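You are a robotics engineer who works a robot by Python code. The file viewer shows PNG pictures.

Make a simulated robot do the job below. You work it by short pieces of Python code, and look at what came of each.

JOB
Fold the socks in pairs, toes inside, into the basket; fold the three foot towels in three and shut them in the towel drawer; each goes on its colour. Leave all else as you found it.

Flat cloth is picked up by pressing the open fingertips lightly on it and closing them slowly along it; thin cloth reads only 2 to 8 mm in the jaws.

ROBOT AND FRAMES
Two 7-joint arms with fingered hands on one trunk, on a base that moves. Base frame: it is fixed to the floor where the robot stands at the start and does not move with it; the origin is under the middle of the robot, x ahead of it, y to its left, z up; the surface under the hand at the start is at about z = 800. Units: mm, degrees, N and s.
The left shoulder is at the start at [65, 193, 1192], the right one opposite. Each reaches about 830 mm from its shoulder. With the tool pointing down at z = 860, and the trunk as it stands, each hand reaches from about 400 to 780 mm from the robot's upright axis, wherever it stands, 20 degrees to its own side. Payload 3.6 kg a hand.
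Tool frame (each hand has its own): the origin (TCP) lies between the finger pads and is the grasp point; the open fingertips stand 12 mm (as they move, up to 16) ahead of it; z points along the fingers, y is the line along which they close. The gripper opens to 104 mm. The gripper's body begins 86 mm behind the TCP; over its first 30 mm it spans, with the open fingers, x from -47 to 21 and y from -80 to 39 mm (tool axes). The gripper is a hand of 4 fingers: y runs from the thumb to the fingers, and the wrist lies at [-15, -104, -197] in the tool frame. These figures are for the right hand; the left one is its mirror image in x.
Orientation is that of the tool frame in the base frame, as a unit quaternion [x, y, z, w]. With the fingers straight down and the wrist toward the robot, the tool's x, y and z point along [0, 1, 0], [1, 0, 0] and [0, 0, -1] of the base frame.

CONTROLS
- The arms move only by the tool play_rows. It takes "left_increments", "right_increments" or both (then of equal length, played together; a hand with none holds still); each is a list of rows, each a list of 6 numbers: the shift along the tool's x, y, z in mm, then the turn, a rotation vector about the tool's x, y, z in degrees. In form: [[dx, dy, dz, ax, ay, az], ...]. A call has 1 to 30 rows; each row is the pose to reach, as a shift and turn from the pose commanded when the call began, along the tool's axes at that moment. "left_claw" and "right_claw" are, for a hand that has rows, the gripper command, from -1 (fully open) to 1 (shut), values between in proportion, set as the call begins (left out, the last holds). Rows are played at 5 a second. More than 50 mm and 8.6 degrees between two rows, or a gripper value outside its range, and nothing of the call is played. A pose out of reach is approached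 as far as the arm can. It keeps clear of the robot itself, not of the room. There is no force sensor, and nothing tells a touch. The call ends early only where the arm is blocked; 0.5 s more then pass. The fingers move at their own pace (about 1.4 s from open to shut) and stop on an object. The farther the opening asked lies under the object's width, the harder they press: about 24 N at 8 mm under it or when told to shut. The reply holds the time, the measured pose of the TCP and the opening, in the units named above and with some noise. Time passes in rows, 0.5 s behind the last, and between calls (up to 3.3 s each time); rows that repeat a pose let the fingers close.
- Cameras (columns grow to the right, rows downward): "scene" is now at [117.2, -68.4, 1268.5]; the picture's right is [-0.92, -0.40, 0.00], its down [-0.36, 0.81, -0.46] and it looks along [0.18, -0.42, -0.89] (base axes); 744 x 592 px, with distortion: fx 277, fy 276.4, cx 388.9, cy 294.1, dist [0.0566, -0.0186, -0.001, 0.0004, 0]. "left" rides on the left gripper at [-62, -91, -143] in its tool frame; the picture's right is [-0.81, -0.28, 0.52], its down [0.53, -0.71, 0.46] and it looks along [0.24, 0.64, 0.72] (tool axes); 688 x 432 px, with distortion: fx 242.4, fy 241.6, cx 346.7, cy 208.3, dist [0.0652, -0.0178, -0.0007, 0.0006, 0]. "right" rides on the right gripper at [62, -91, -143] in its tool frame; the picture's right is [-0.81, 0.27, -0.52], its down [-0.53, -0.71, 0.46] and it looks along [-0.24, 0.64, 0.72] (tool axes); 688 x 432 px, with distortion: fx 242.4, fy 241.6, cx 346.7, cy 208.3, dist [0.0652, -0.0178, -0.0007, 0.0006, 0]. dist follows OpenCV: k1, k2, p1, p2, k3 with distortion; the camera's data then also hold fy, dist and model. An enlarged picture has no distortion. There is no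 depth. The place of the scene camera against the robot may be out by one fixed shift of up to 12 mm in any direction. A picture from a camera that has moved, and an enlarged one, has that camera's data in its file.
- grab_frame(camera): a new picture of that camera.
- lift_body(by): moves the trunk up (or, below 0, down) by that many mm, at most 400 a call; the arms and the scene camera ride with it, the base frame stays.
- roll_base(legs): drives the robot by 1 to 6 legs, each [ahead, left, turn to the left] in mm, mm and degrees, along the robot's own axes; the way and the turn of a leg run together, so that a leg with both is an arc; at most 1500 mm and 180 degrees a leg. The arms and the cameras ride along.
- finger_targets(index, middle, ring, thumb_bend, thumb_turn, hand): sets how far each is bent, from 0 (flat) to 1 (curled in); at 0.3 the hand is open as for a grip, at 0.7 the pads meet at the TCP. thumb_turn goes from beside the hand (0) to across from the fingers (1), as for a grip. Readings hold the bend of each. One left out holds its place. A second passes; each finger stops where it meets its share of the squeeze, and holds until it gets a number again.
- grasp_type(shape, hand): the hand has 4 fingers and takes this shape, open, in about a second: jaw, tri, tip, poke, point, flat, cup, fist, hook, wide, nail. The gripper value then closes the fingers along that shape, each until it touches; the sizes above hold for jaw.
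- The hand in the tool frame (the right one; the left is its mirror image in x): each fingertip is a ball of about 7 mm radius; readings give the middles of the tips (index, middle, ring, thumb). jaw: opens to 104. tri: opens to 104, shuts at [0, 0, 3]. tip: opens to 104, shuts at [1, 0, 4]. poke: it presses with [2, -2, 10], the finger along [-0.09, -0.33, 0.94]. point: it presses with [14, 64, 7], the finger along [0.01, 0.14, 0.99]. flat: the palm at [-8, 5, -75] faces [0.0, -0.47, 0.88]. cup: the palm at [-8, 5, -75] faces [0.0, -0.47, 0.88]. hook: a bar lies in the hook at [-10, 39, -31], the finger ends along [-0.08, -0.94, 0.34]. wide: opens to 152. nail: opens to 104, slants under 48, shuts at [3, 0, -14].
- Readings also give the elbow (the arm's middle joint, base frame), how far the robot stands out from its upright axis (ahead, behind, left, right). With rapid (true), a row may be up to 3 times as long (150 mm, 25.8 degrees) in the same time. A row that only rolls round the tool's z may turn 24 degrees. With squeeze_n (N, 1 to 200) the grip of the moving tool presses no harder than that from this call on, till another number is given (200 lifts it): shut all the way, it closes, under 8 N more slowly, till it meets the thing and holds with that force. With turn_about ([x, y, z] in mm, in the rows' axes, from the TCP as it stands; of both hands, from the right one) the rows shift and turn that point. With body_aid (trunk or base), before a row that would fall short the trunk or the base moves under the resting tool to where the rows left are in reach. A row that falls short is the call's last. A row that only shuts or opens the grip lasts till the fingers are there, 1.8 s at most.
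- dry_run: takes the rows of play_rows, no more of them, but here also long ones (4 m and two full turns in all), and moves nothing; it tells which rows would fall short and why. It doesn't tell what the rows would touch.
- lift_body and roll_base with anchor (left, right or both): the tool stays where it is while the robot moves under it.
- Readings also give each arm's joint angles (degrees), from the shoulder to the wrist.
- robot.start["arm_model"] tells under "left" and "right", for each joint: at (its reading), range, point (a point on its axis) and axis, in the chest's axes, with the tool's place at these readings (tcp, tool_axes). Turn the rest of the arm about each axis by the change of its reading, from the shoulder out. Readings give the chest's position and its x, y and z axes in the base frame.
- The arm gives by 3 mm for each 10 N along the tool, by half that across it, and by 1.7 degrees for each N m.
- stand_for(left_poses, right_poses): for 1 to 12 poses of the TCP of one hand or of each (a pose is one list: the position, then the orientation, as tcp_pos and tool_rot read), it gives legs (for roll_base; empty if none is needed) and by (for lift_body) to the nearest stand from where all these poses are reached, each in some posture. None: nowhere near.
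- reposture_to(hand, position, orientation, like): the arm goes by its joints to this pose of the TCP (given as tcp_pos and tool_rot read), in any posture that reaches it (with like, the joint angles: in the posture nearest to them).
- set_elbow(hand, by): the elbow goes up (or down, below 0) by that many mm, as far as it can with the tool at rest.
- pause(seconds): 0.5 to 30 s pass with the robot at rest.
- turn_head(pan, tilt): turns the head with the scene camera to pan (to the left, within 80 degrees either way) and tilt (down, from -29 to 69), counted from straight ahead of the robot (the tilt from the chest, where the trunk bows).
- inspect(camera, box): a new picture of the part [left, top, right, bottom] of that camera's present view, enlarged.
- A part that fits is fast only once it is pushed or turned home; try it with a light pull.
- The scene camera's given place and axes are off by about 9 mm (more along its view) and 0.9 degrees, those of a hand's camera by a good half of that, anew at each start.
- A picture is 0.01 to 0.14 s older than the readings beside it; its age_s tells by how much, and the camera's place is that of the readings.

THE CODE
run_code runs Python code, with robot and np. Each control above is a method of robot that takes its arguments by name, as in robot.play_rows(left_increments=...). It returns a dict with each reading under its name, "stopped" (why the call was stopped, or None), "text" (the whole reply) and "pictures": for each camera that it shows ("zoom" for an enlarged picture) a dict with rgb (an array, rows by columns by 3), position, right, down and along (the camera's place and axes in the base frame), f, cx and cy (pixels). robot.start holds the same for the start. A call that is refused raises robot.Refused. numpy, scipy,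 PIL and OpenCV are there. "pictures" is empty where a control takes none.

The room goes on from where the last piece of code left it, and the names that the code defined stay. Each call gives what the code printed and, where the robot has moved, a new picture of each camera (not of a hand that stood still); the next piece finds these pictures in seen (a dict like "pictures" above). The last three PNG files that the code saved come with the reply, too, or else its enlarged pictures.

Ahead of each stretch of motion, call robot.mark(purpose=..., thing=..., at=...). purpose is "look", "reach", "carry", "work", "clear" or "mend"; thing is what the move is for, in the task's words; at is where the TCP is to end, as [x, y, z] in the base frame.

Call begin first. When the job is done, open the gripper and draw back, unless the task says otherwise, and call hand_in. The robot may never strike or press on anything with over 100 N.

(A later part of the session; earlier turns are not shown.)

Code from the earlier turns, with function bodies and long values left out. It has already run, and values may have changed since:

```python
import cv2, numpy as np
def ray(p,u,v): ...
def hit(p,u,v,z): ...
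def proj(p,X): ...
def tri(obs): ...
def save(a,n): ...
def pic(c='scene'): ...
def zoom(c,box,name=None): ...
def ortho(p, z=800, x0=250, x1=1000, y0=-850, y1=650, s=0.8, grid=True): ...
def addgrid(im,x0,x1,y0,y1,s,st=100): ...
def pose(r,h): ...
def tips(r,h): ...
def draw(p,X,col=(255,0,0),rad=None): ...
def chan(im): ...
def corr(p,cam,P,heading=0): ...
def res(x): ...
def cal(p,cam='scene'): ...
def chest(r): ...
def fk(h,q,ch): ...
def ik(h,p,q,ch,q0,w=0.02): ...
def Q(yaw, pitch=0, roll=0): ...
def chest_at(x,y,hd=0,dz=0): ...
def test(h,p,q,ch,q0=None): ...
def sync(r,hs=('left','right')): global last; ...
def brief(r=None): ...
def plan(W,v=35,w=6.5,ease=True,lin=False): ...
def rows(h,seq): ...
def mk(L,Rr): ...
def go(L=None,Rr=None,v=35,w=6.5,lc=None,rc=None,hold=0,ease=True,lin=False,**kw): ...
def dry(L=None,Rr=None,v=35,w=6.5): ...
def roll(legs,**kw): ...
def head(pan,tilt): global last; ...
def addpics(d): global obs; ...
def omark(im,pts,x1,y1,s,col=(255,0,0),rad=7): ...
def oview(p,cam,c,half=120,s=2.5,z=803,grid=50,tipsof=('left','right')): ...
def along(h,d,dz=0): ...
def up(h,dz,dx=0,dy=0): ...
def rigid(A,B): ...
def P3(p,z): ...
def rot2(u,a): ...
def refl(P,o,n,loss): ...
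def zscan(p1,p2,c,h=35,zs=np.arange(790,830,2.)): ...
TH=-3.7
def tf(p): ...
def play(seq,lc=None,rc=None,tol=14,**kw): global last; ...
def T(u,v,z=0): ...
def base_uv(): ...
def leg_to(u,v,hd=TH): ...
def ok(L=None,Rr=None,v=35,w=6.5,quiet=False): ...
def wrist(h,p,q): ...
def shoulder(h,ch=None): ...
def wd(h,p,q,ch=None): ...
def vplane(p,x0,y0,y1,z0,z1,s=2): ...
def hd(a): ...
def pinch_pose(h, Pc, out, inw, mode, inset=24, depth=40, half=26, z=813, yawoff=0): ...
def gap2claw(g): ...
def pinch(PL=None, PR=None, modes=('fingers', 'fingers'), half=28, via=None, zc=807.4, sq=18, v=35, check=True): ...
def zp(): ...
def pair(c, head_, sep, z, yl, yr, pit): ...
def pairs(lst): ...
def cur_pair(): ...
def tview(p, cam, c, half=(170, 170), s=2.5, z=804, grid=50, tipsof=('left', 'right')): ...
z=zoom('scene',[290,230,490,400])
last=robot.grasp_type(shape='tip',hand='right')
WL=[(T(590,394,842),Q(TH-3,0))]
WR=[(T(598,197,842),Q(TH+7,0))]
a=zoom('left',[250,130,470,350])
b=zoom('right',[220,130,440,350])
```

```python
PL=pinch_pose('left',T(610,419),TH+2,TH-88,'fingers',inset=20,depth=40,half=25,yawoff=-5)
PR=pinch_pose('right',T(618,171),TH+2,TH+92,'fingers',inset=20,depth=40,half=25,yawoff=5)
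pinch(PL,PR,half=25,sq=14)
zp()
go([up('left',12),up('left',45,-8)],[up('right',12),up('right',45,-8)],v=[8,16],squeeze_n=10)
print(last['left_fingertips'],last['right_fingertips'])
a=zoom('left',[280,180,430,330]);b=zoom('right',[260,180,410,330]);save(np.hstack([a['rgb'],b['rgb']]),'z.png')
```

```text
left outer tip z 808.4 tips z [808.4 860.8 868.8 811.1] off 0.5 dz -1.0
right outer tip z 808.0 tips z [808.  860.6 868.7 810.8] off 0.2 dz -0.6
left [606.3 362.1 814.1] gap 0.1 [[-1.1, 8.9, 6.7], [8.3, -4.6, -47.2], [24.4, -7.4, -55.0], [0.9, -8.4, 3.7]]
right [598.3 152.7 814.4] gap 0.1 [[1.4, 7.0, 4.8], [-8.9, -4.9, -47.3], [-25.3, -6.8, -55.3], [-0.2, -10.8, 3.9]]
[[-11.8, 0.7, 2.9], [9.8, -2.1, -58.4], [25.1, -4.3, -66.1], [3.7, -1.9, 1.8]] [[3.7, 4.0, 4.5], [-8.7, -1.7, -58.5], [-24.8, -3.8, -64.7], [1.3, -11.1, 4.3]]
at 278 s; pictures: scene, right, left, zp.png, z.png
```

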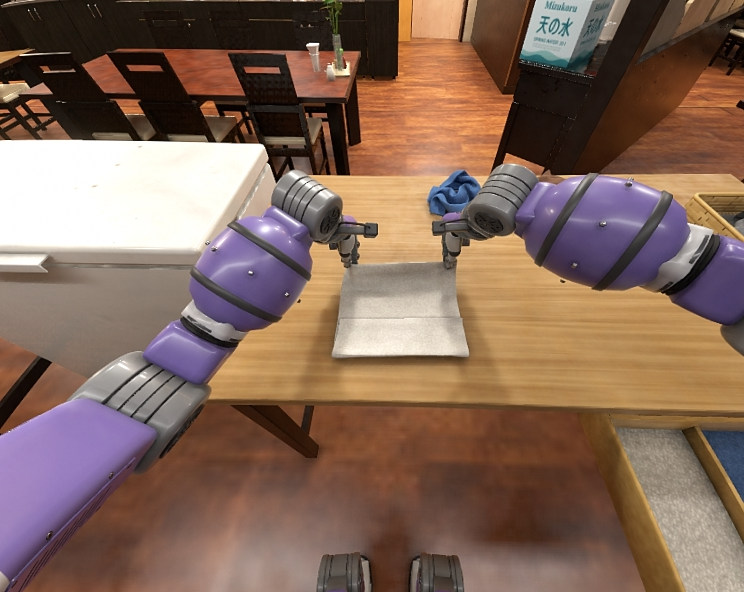

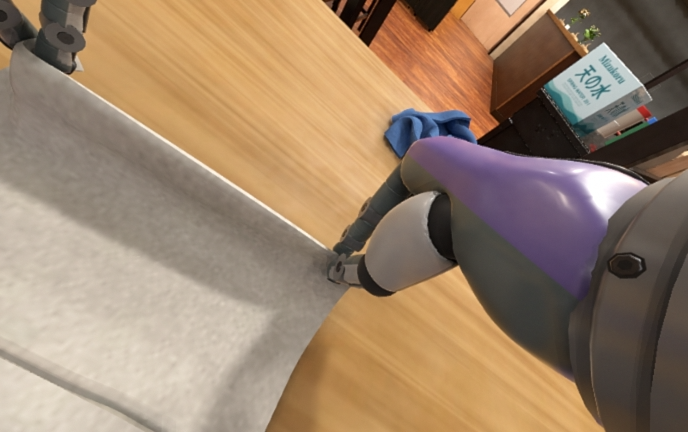

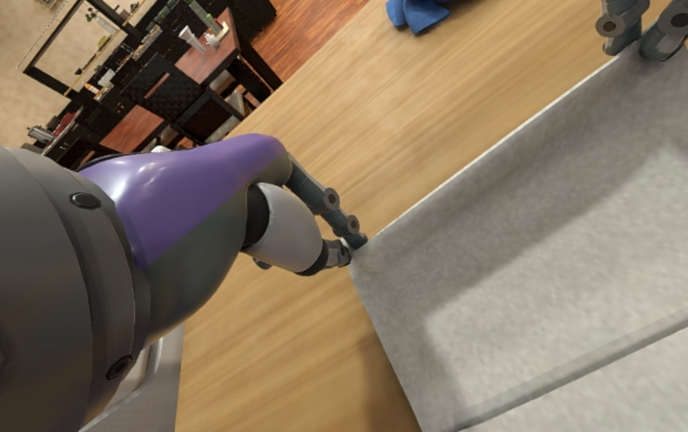

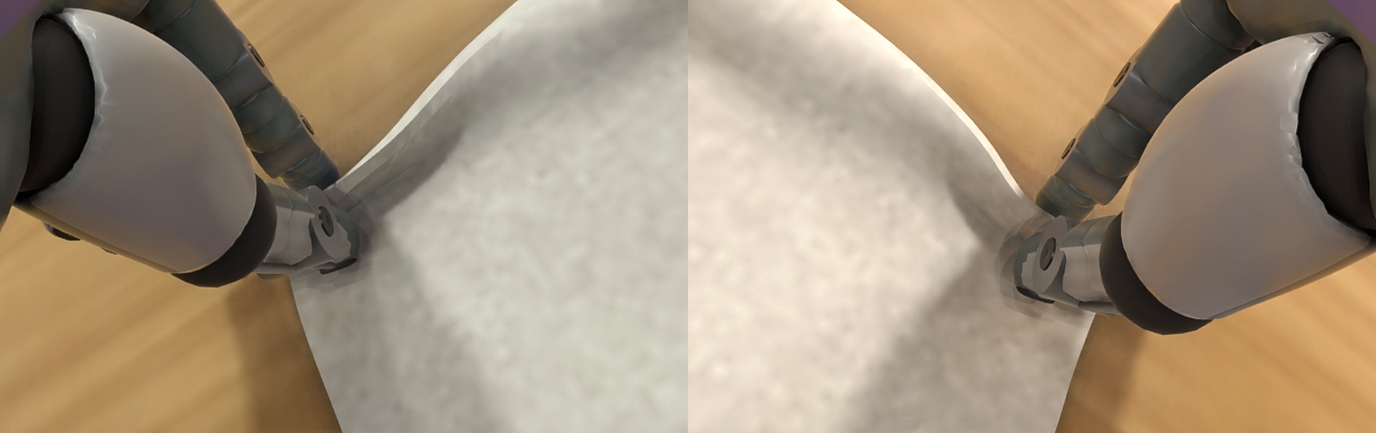

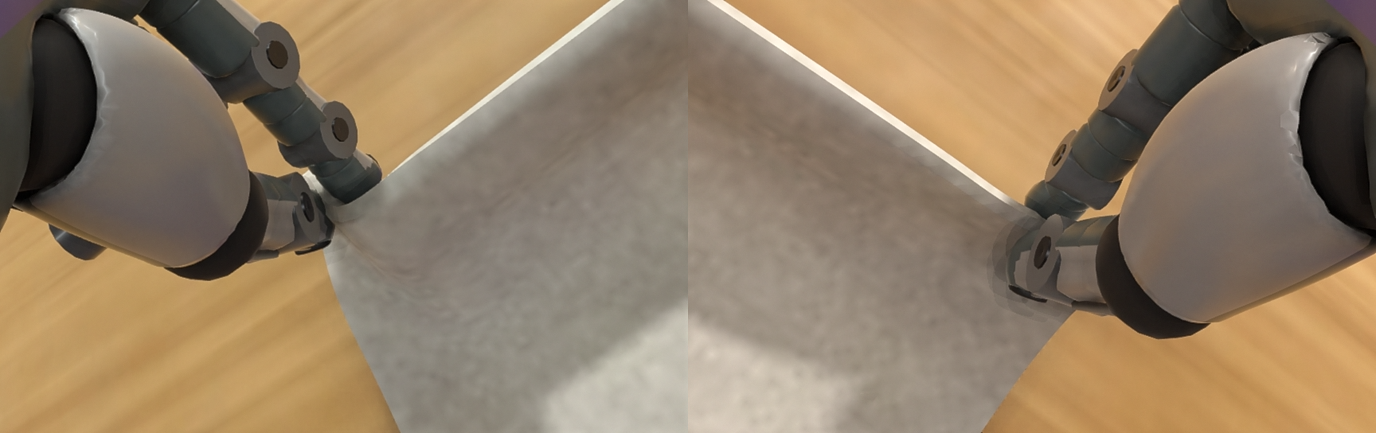

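```python
c0,h0,sep=cur_pair();print(c0,h0,sep)
WL,WR=pairs([(T(560,296),TH+1,sep,960,-8,8,8),(T(620,300),TH,sep-2,1090,-10,10,18),(T(690,300),TH,sep-2,1150,-12,12,25)])
print([wd('left',*w) for w in WL],[wd('right',*w) for w in WR])
assert ok(WL,WR)
go(WL,WR,v=26)
brief();print(last['left_fingertips'],last['right_fingertips'])
z=zoom('scene',[280,40,510,290]);a=zoom('left',[330,50,688,432])
save(np.hstack([vplane(cal(z),T(690,300)[0],120,420,780,1170,1.5),vplane(cal(a,'left'),T(690,300)[0],120,420,780,1170,1.5)]),'o1.png')
```

```text
[592.832 255.68 ] -1.8792749059513056 210.91813731199017
[405, 437, 495] [402, 432, 491]
t 282.1 stopped None base [-10.0, 304.0, -3.1] chest [38.0, 305.4, 1199.7]
  left [ 715.7  357.6 1148.8] off [ 1.  -1.5 -1.2] rot 0.2 gap 0.1 elbow [362.0, 538.6, 1094.9] q [93, 13, -27, 81, 25, -76, 16]
  right [ 702.1  152.6 1150.5] off [0.9 2.  0.5] rot 0.2 gap 0.1 elbow [315.8, -51.1, 1181.0] q [111, 33, -64, 81, 47, -61, 37]
[[-2.5, 4.4, 4.3], [9.8, -2.1, -58.4], [25.1, -4.3, -66.1], [12.3, -1.8, 0.9]] [[1.4, 4.5, 3.6], [-8.7, -1.7, -58.5], [-24.8, -3.8, -64.7], [-0.6, -9.5, 3.6]]
at 282 s; pictures: scene, right, left, o1.png
```

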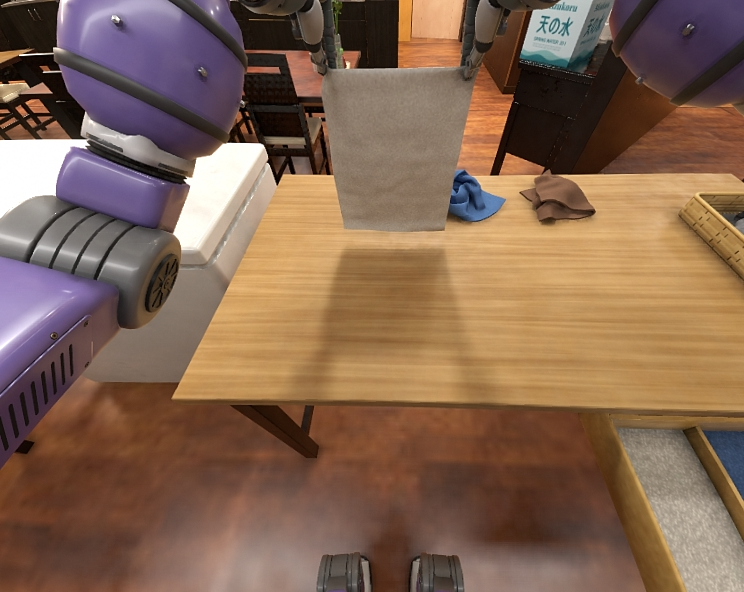

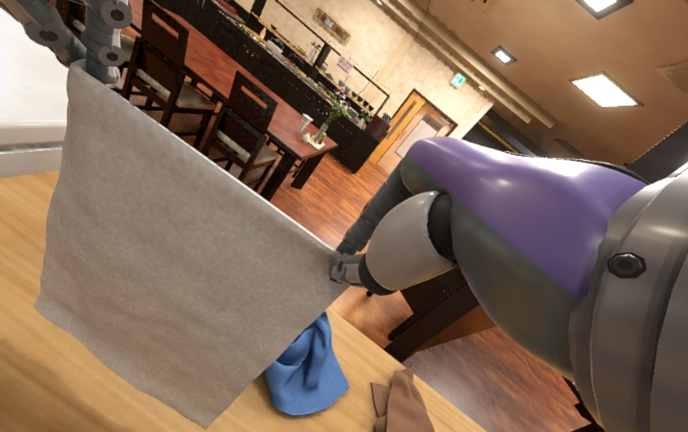

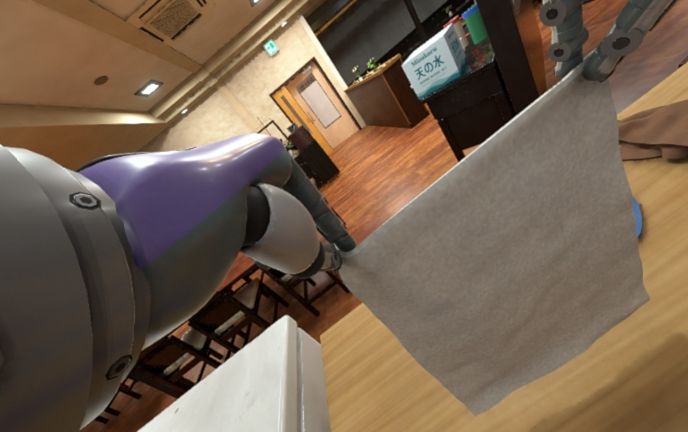

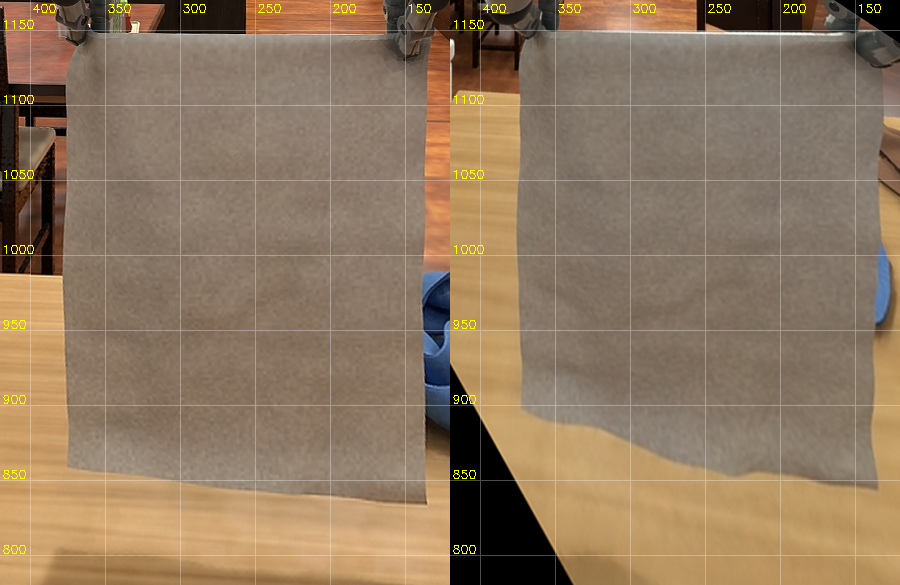

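```python
WL,WR=pairs([(T(658,300),TH,sep-2,1126,-12,12,23),(T(550,300),TH,sep-2,1020,-11,11,15),(T(440,300),TH,sep-2,915,-9,9,8)])
print([wd('left',*w) for w in WL],[wd('right',*w) for w in WR])
assert ok(WL,WR)
go(WL,WR,v=24)
brief();print(last['left_fingertips'],last['right_fingertips'])
z=zoom('scene',[290,215,500,390]);a=zoom('left',[300,0,688,400]);b=zoom('right',[0,0,400,400])
save(tview(z,'scene',(560,300),(150,160),2.2,z=804),'o1.png');save(np.hstack([a['rgb'],b['rgb']]),'z.png')
```

```text
[466, 373, 301] [461, 367, 294]
t 289.2 stopped None base [-10.0, 304.0, -3.1] chest [38.5, 304.0, 1200.5]
  left [464.6 374.2 915.6] off [-0.6 -1.   0.6] rot 0.3 gap 0.1 elbow [206.9, 616.1, 936.7] q [48, 27, -33, 132, 14, -93, 36]
  right [453.3 168.3 916.6] off [1.6 1.6 1.6] rot 0.4 gap 0.1 elbow [214.9, -128.7, 1081.4] q [83, 52, -74, 132, 26, -78, 70]
[[-2.5, 4.4, 4.3], [9.8, -2.1, -58.4], [25.1, -4.3, -66.1], [12.3, -1.8, 0.9]] [[1.7, 5.4, 3.5], [-8.7, -1.7, -58.5], [-24.8, -3.8, -64.7], [0.9, -9.6, 4.3]]
at 289 s; pictures: scene, right, left, o1.png, z.png
```

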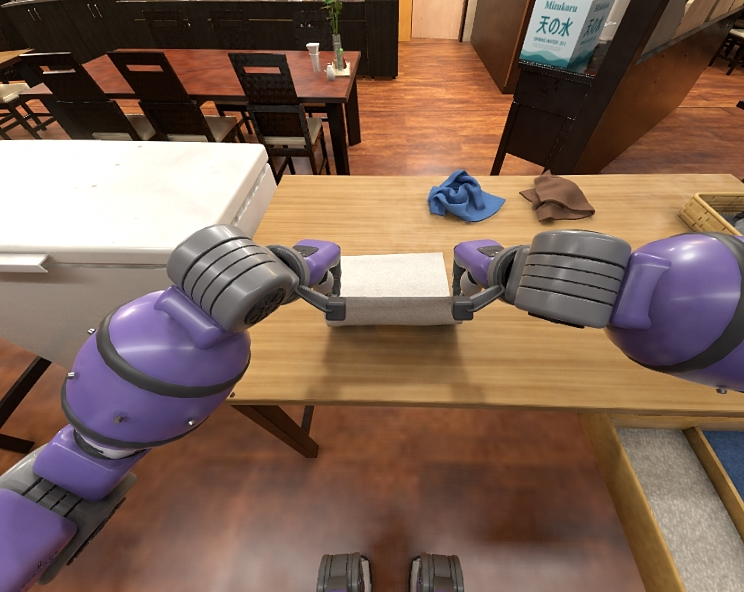

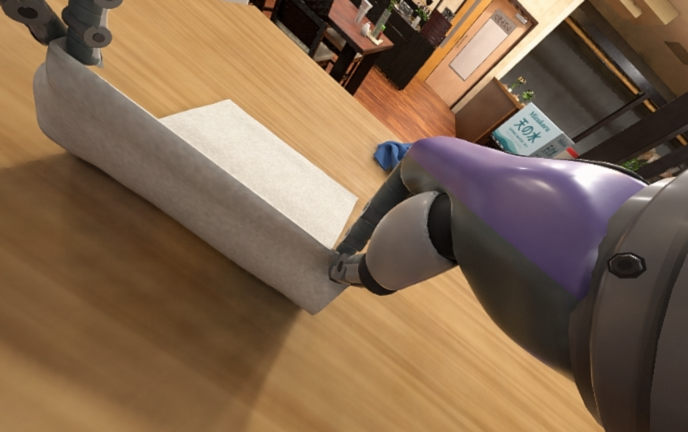

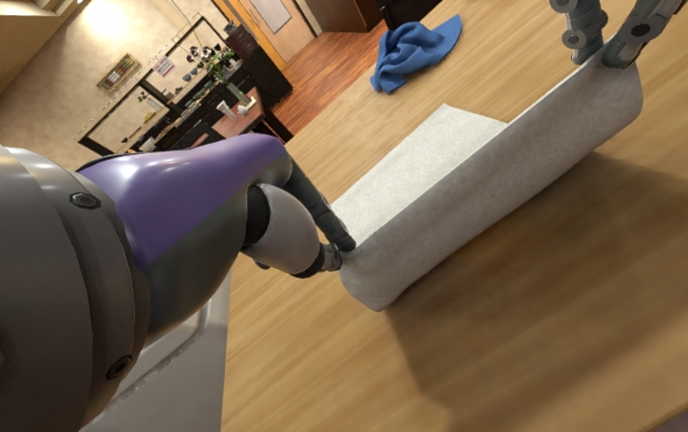

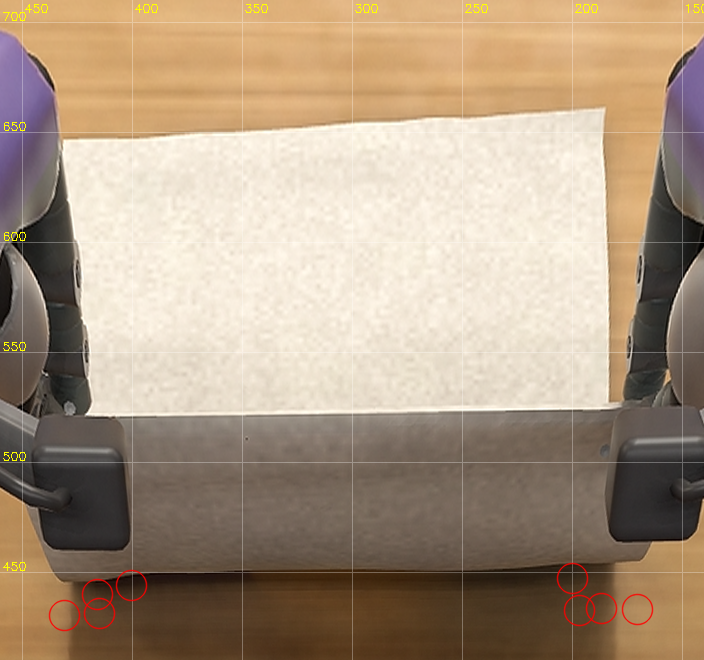

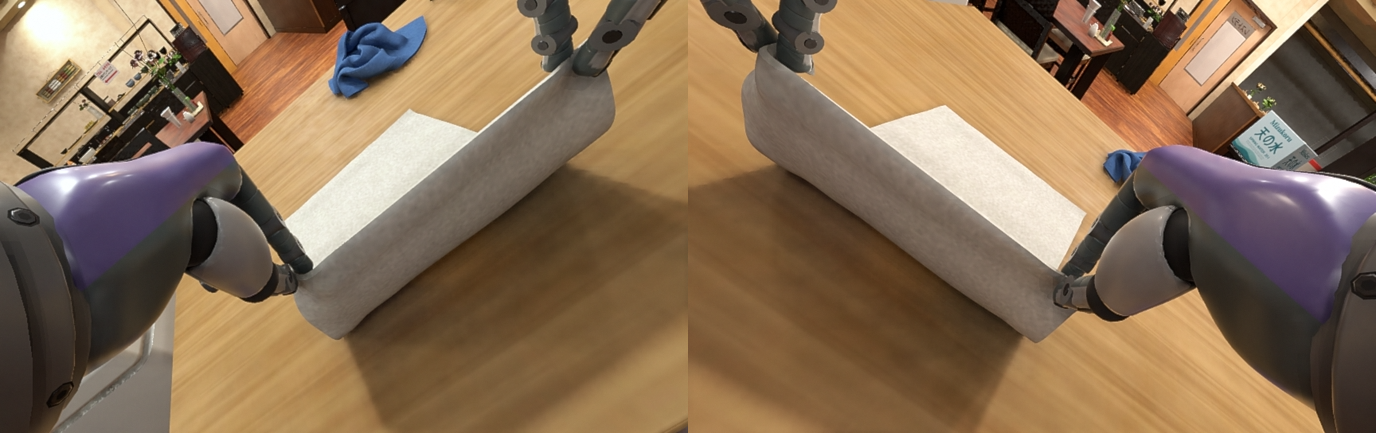

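```python
robot.mark(purpose="work", thing="fold the near third of the white towel", at=list(map(float,T(511,404,822))))
hh=TH+3.5
WL,WR=pairs([(T(470,299),TH+2,sep-2,885,-8,8,0),(T(502,299),hh,sep-2,848,-6,6,-8),(T(517,300),hh,sep-2,824,-5,5,-12)])
assert ok(WL,WR)
go(WL,WR,v=[20,16,10])
z=zoom('scene',[300,235,480,370]);v1=tview(z,'scene',(550,300),(130,150),2.3)
robot.mark(purpose="clear", thing="white foot towel", at=list(map(float,T(540,404,850))))
WL,WR=pairs([(T(520,300),hh,sep-2,825,-5,5,-10),(T(526,300),hh,sep-2,829,-5,5,-6),(T(535,300),hh,sep-2,852,-5,5,-2)])
go(WL,WR,v=[2,4,14],lc=gap2claw(30),rc=gap2claw(30),ease=False)
z=zoom('scene',[300,235,480,370]);save(np.hstack([v1,tview(z,'scene',(550,300),(130,150),2.3)]),'o1.png')
a=zoom('left',[300,0,688,400]);b=zoom('right',[0,0,400,400]);save(np.hstack([a['rgb'],b['rgb']]),'z.png')
```

```text
at 293 s; pictures: scene, right, left, o1.png, z.png
```

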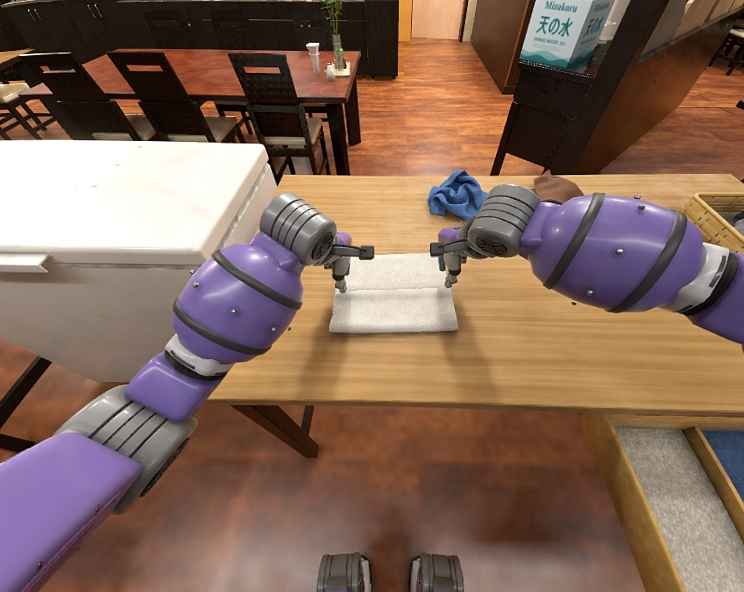

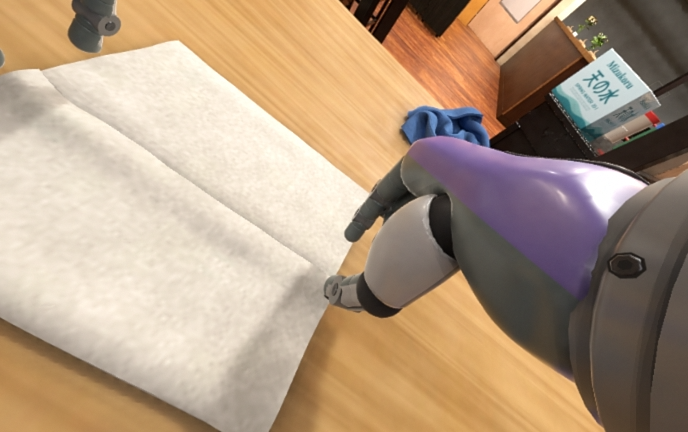

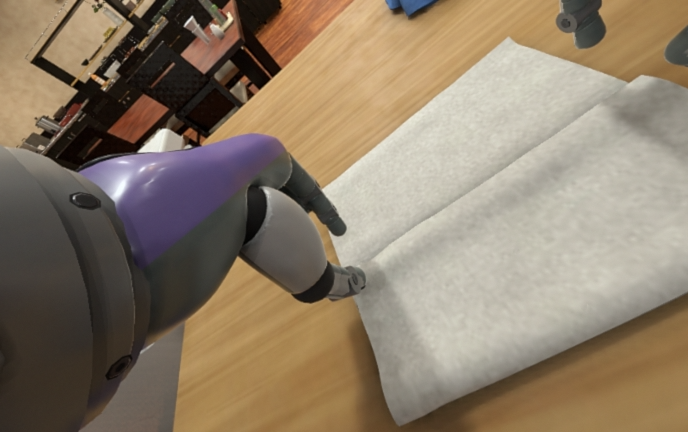

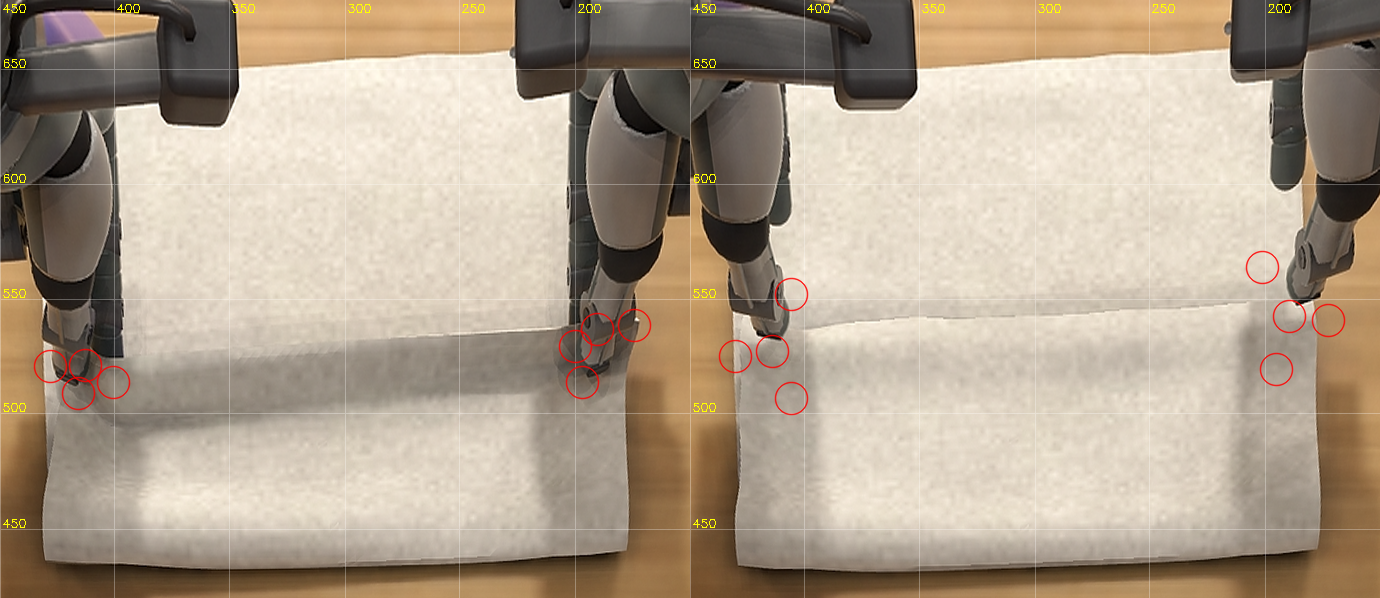

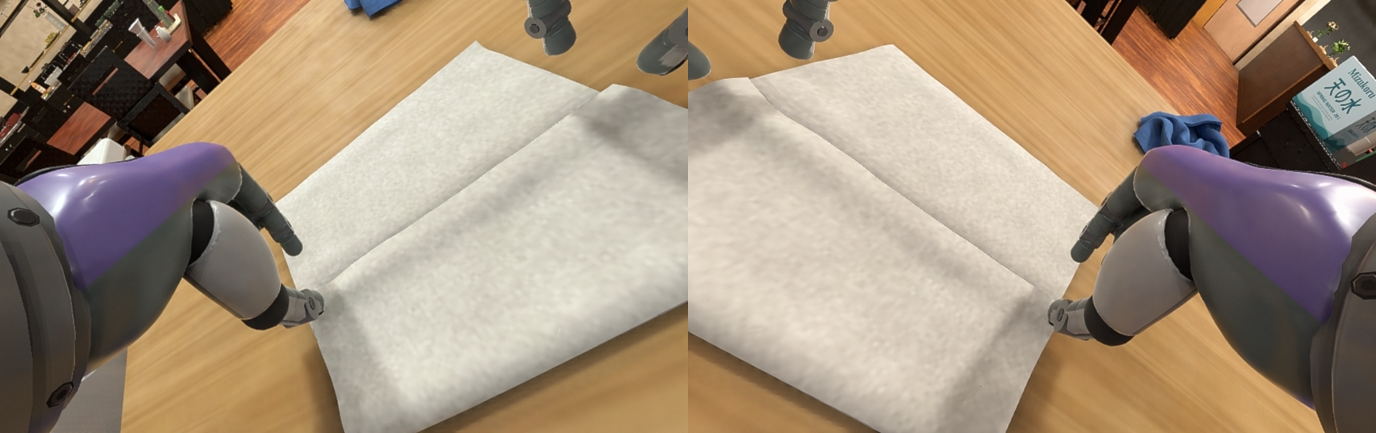

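```python
robot.mark(purpose="reach", thing="far corners of the white foot towel", at=list(map(float,T(632,410,813))))
PL=pinch_pose('left',T(646,431),hh,hh-90,'fingers',inset=22,depth=40,half=25,yawoff=-5)
PR=pinch_pose('right',T(661,185),hh,hh+90,'fingers',inset=22,depth=40,half=25,yawoff=5)
pinch(PL,PR,half=25,sq=12)
c0,h0,sep=cur_pair();print(tf(P3(c0,0)),h0,sep)
robot.mark(purpose="work", thing="fold the far third of the white towel", at=list(map(float,T(456,400,832))))
u0=tf(P3(c0,0))[0]
WL,WR=pairs([(T(u0-2,306),hh,sep,828,-5,5,-2),(T(u0-25,304),hh,sep,868,-6,6,0),(T(548,301),hh,sep-1,890,-7,7,4)])
go(WL,WR,v=[8,18,18],squeeze_n=7)
print(last['left_fingertips'],last['right_fingertips'])
zp()
```

```text
left outer tip z 808.9 tips z [808.9 860.8 869.6 812.1] off 0.6 dz -1.5
right outer tip z 808.5 tips z [808.5 860.2 868.8 810.6] off 0.4 dz -1.1
left [641.7 367.8 813.8] gap 0.0 [[-0.6, 6.3, 4.6], [9.0, -4.2, -47.1], [25.0, -7.1, -55.7], [0.0, -12.2, 4.1]]
right [642.6 163.6 814.3] gap 0.2 [[0.8, 8.4, 4.8], [-8.8, -2.8, -46.8], [-25.2, -7.6, -55.2], [-0.4, -11.1, 4.5]]
[623. 306.   0.] -0.21281853057176647 205.2458774093262
[[-1.8, 6.6, 5.0], [8.9, -2.4, -58.3], [24.9, -5.2, -65.7], [-1.2, -9.2, 2.6]] [[2.7, 4.8, 5.1], [-8.7, -1.7, -59.4], [-24.9, -3.4, -64.5], [1.1, -11.3, 4.3]]
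at 299 s; pictures: scene, right, left, zp.png
```

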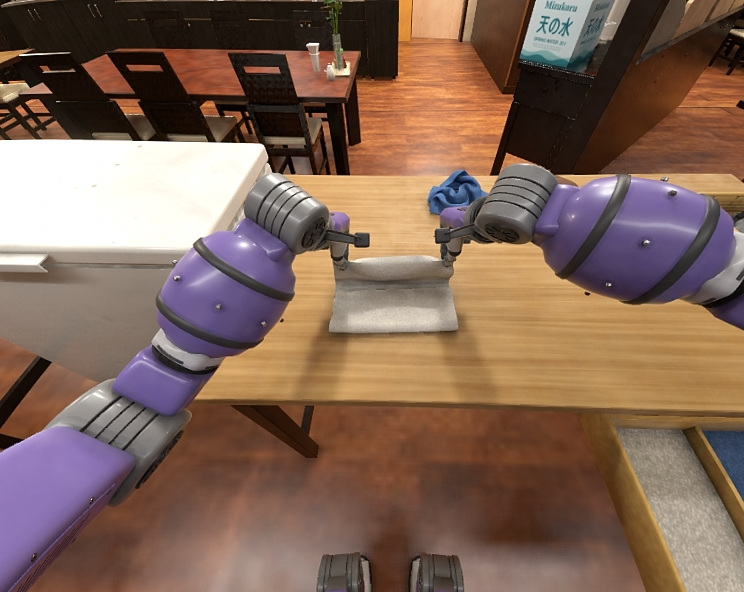

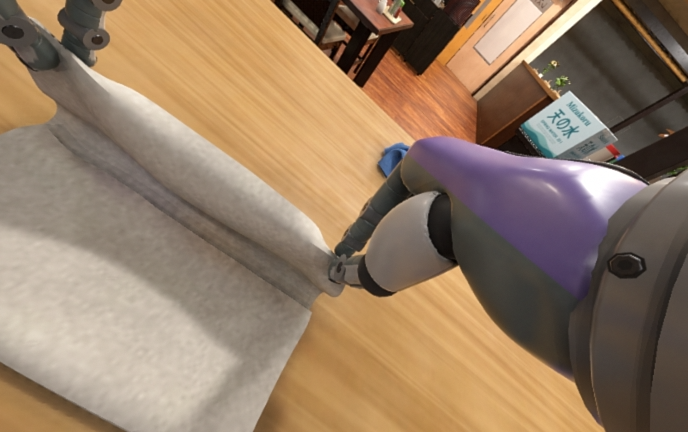

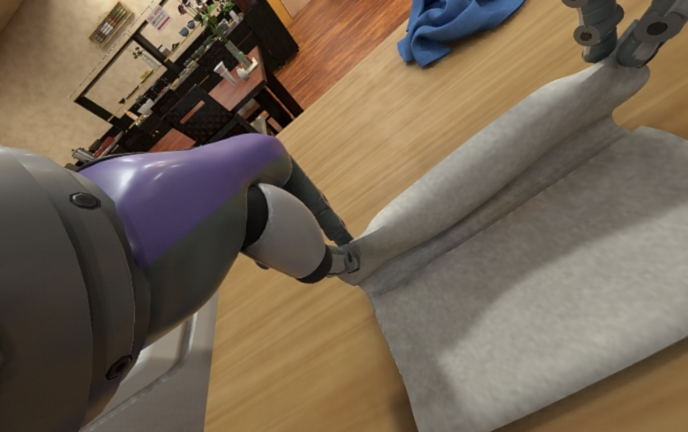

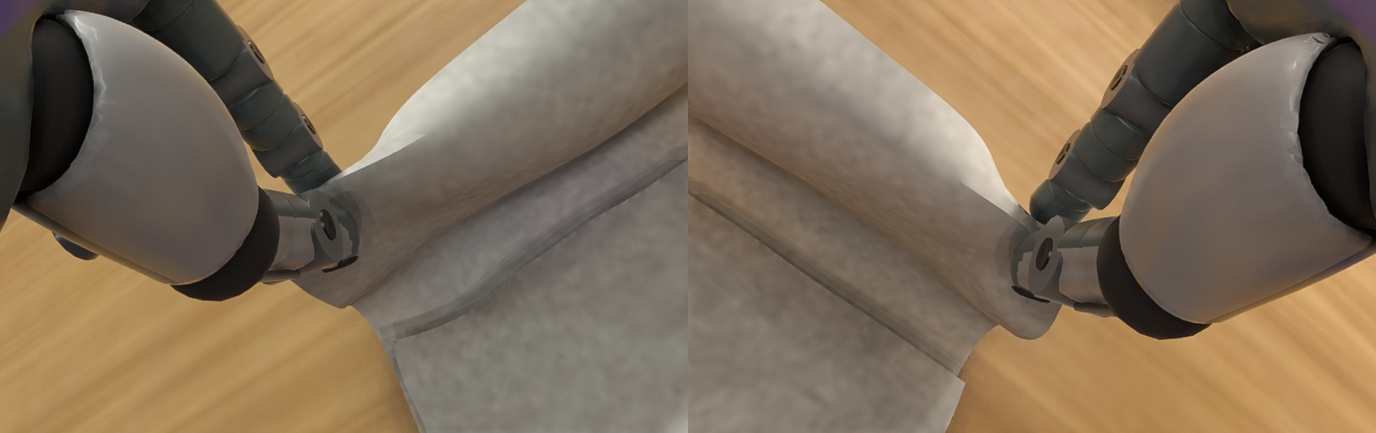

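```python
WL,WR=pairs([(T(505,299),hh,sep-1,872,-7,7,10),(T(476,298),hh,sep-1,846,-7,7,15),(T(468,298),hh,sep-1,832,-7,7,15)])
go(WL,WR,v=[18,16,10])
z=zoom('scene',[300,250,480,370]);v1=tview(z,'scene',(490,300),(100,150),2.3,z=812)
robot.mark(purpose="clear", thing="white foot towel", at=list(map(float,T(430,400,860))))
WL,WR=pairs([(T(458,298),hh,sep-1,834,-7,7,8),(T(435,297),hh,sep-1,835,-7,7,2),(T(428,297),hh,sep+10,862,-8,8,0)])
go(WL,WR,v=[4,8,14],lc=gap2claw(30),rc=gap2claw(30),ease=False)
z=zoom('scene',[300,250,480,370]);save(np.hstack([v1,tview(z,'scene',(490,300),(100,150),2.3,z=812)]),'o1.png')
a=zoom('left',[300,0,688,400]);b=zoom('right',[0,0,400,400]);save(np.hstack([a['rgb'],b['rgb']]),'z.png')
```

```text
at 307 s; pictures: scene, right, left, o1.png, z.png
```

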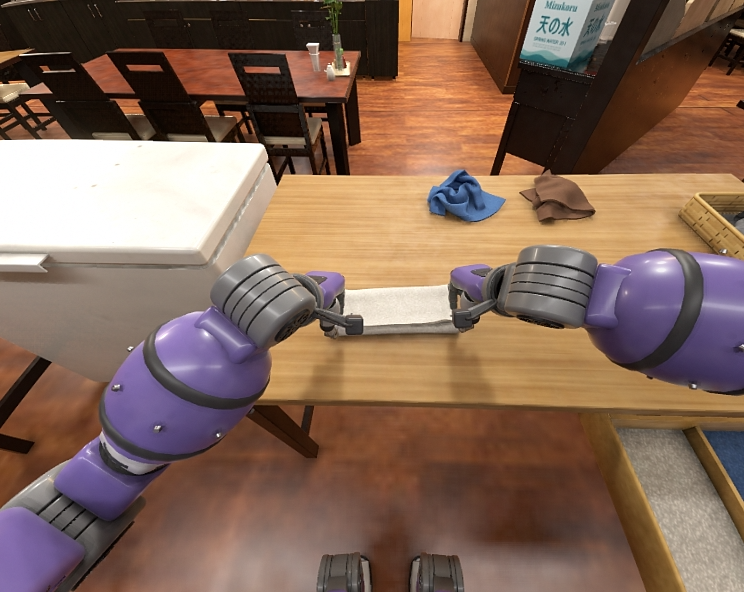

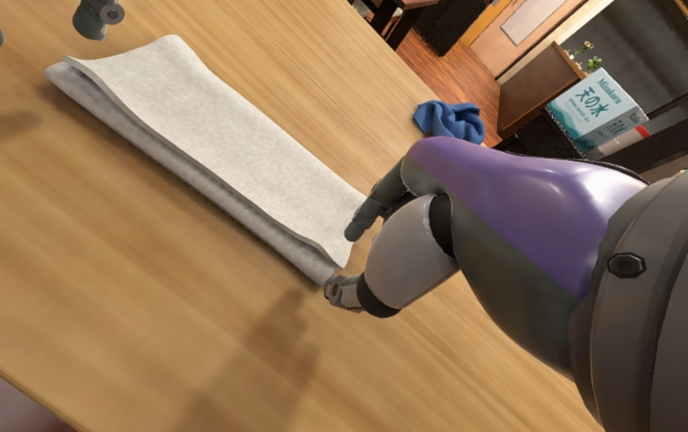

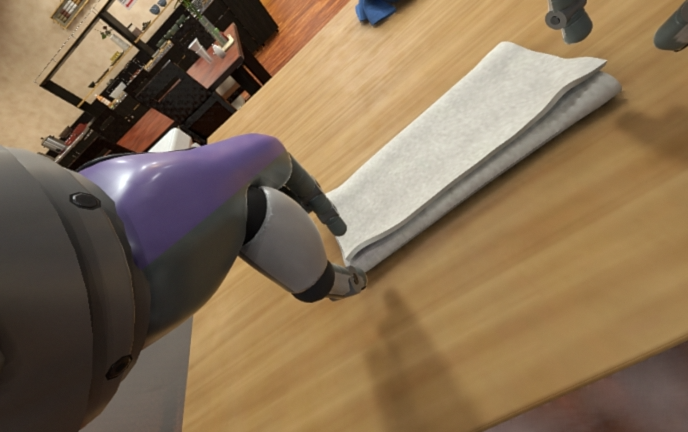

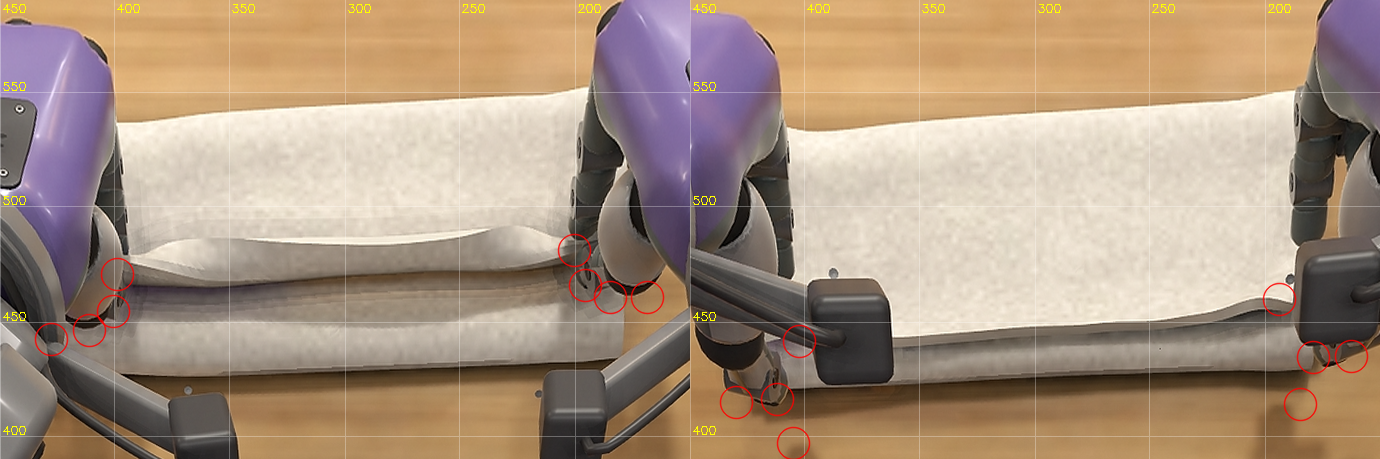

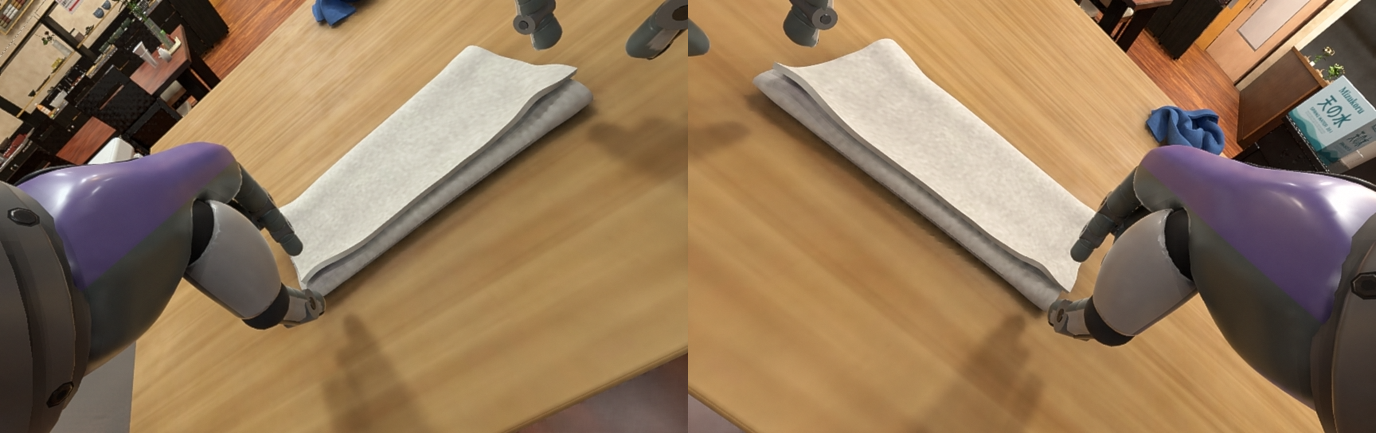

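```python
ch=chest(last)
print(test('left',T(480,410,815),Q(TH+3.5-90,5),ch));print(test('right',T(488,198,815),Q(TH+3.5+90,5),ch))
for vb,vc in [(260,-163),(130,-339),(40,-517)]:
  for ub in (70,100):
    b_=T(ub,vb);ch2=chest_at(b_[0],b_[1],TH-90);print(ub,vb)
    for z_,pl_,pr__ in [(695,-20,-15),(880,0,0)]:
        for h,p_,q_ in [('left',T(244,vc,z_),Q(TH+180,pl_)),('right',T(56,vc,z_),Q(TH,pr__))]:
            x,e=ik(h,p_,q_,ch2,np.array([50,35,-30,100,60,-65,-20.])*(1 if h=='left' else np.array([1,1,1,1,1,1,1])));pts=fk(h,x,ch2)[2]
            print('  ',h,z_,round(e,1),x.round(0),'elbow',tf(pts[3]),'wd',wd(h,p_,q_,ch2))
```

```text
left [505. 378. 815.] err 0.0 q [ 57.  19. -20.  81.  67. -89. -66.] elbow [248. 580. 951.]
right [500. 166. 815.] err 0.0 q [  59.   11.   -8.   75.   57. -101.  -78.] elbow [230.  44. 947.]
70 260
   left 695 0.0 [ 52.  36. -48.  90.  57. -75. -56.] elbow [430.  61. 964.] wd 465
   right 695 0.0 [ 57.  18. -55.  84.  50. -73. -44.] elbow [-197.   26.  940.] wd 485
   left 880 0.0 [ 53.  46. -26. 108.  86. -86. -53.] elbow [ 479.   70. 1005.] wd 401
   right 880 0.0 [ 63.  27. -42. 108.  70. -84. -35.] elbow [-247.    7.  976.] wd 398
100 260
   left 695 0.0 [ 54.  33. -50.  90.  55. -75. -52.] elbow [444.  53. 958.] wd 465
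   right 695 0.0 [ 56.  22. -54.  86.  52. -73. -46.] elbow [-189.   34.  942.] wd 477
   left 880 0.0 [ 55.  43. -30. 109.  83. -86. -49.] elbow [496.  58. 998.] wd 395
   right 880 0.0 [ 62.  31. -40. 110.  73. -84. -37.] elbow [-238.   18.  980.] wd 394
70 130
   left 695 0.0 [ 59.  31. -47.  78.  59. -75. -62.] elbow [ 404. -100.  968.] wd 503
   right 695 0.0 [ 62.  13. -53.  72.  53. -72. -51.] elbow [-172. -130.  953.] wd 521
   left 880 0.0 [ 61.  41. -28.  96.  84. -89. -58.] elbow [ 455.  -95. 1005.] wd 444
   right 880 0.0 [ 68.  23. -42.  97.  71. -85. -41.] elbow [-227. -146.  986.] wd 442
100 130
   left 695 0.0 [ 59.  28. -49.  78.  57. -76. -58.] elbow [ 418. -107.  964.] wd 503
   right 695 0.0 [ 61.  17. -52.  74.  55. -73. -53.] elbow [-164. -123.  953.] wd 514
   left 880 0.0 [ 62.  38. -31.  98.  82. -88. -54.] elbow [ 472. -104. 1000.] wd 439
   right 880 0.0 [ 66.  27. -39.  98.  73. -86. -44.] elbow [-217. -136.  988.] wd 438
70 40
   left 695 0.0 [ 73.  16. -45.  44.  59. -74. -78.] elbow [ 331. -260.  998.] wd 578
   right 695 0.1 [ 77.  -2. -46.  31.  56. -67. -73.] elbow [ -90. -277. 1011.] wd 594
   left 880 0.0 [ 75.  29. -31.  69.  79. -93. -70.] elbow [ 401. -252. 1028.] wd 528
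   right 880 0.0 [ 78.  14. -40.  70.  71. -85. -56.] elbow [-179. -280. 1020.] wd 526
100 40
   left 695 0.0 [ 73.  14. -46.  44.  58. -73. -75.] elbow [ 346. -263.  997.] wd 579
   right 695 0.1 [ 75.   3. -46.  36.  57. -69. -73.] elbow [ -87. -273. 1002.] wd 588
   left 880 0.0 [ 75.  27. -33.  70.  78. -91. -67.] elbow [ 419. -256. 1024.] wd 524
   right 880 0.0 [ 77.  17. -38.  71.  72. -87. -58.] elbow [-167. -274. 1020.] wd 523
at 307 s; pictures: none, as the robot has not moved
```

```python
robot.mark(purpose="reach", thing="ends of the folded white towel", at=list(map(float,T(476,413,816))))
WL=[(T(455,425,868),Q(hh-48,6)),(T(476,415,850),Q(hh-90,13))];WR=[(T(462,180,868),Q(hh+48,6)),(T(486,193,850),Q(hh+90,13))]
assert ok(WL,WR,w=8)
go(WL,WR,v=30,w=8)
last=robot.grasp_type(shape='jaw',hand='left');last=robot.grasp_type(shape='jaw',hand='right')
brief()
z=zoom('scene',[300,250,480,370]);a=zoom('left',[230,100,520,400]);b=zoom('right',[170,100,460,400])
save(np.hstack([tview(a,'left',(480,400),(80,60),3.5,z=808,grid=20),tview(z,'scene',(480,300),(80,160),3.5,z=810,grid=20)[:,100:-100],tview(b,'right',(480,200),(80,60),3.5,z=808,grid=20)]),'o1.png');save(np.hstack([a['rgb'],b['rgb']]),'z.png')
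```

```text
t 311.4 stopped None base [-10.0, 304.0, -3.1] chest [39.4, 305.0, 1200.8]
  left [503.3 384.6 849.8] off [ 1.5  1.2 -0.2] rot 0.1 gap 103.1 elbow [254.8, 643.1, 990.4] q [62, 33, -34, 84, 90, -76, -64]
  right [499.7 160.7 850.4] off [ 2.3 -0.5  0.4] rot 0.1 gap 101.5 elbow [253.0, -91.7, 1081.5] q [87, 44, -74, 76, 121, -62, -79]
at 311 s; pictures: scene, right, left, o1.png, z.png
```

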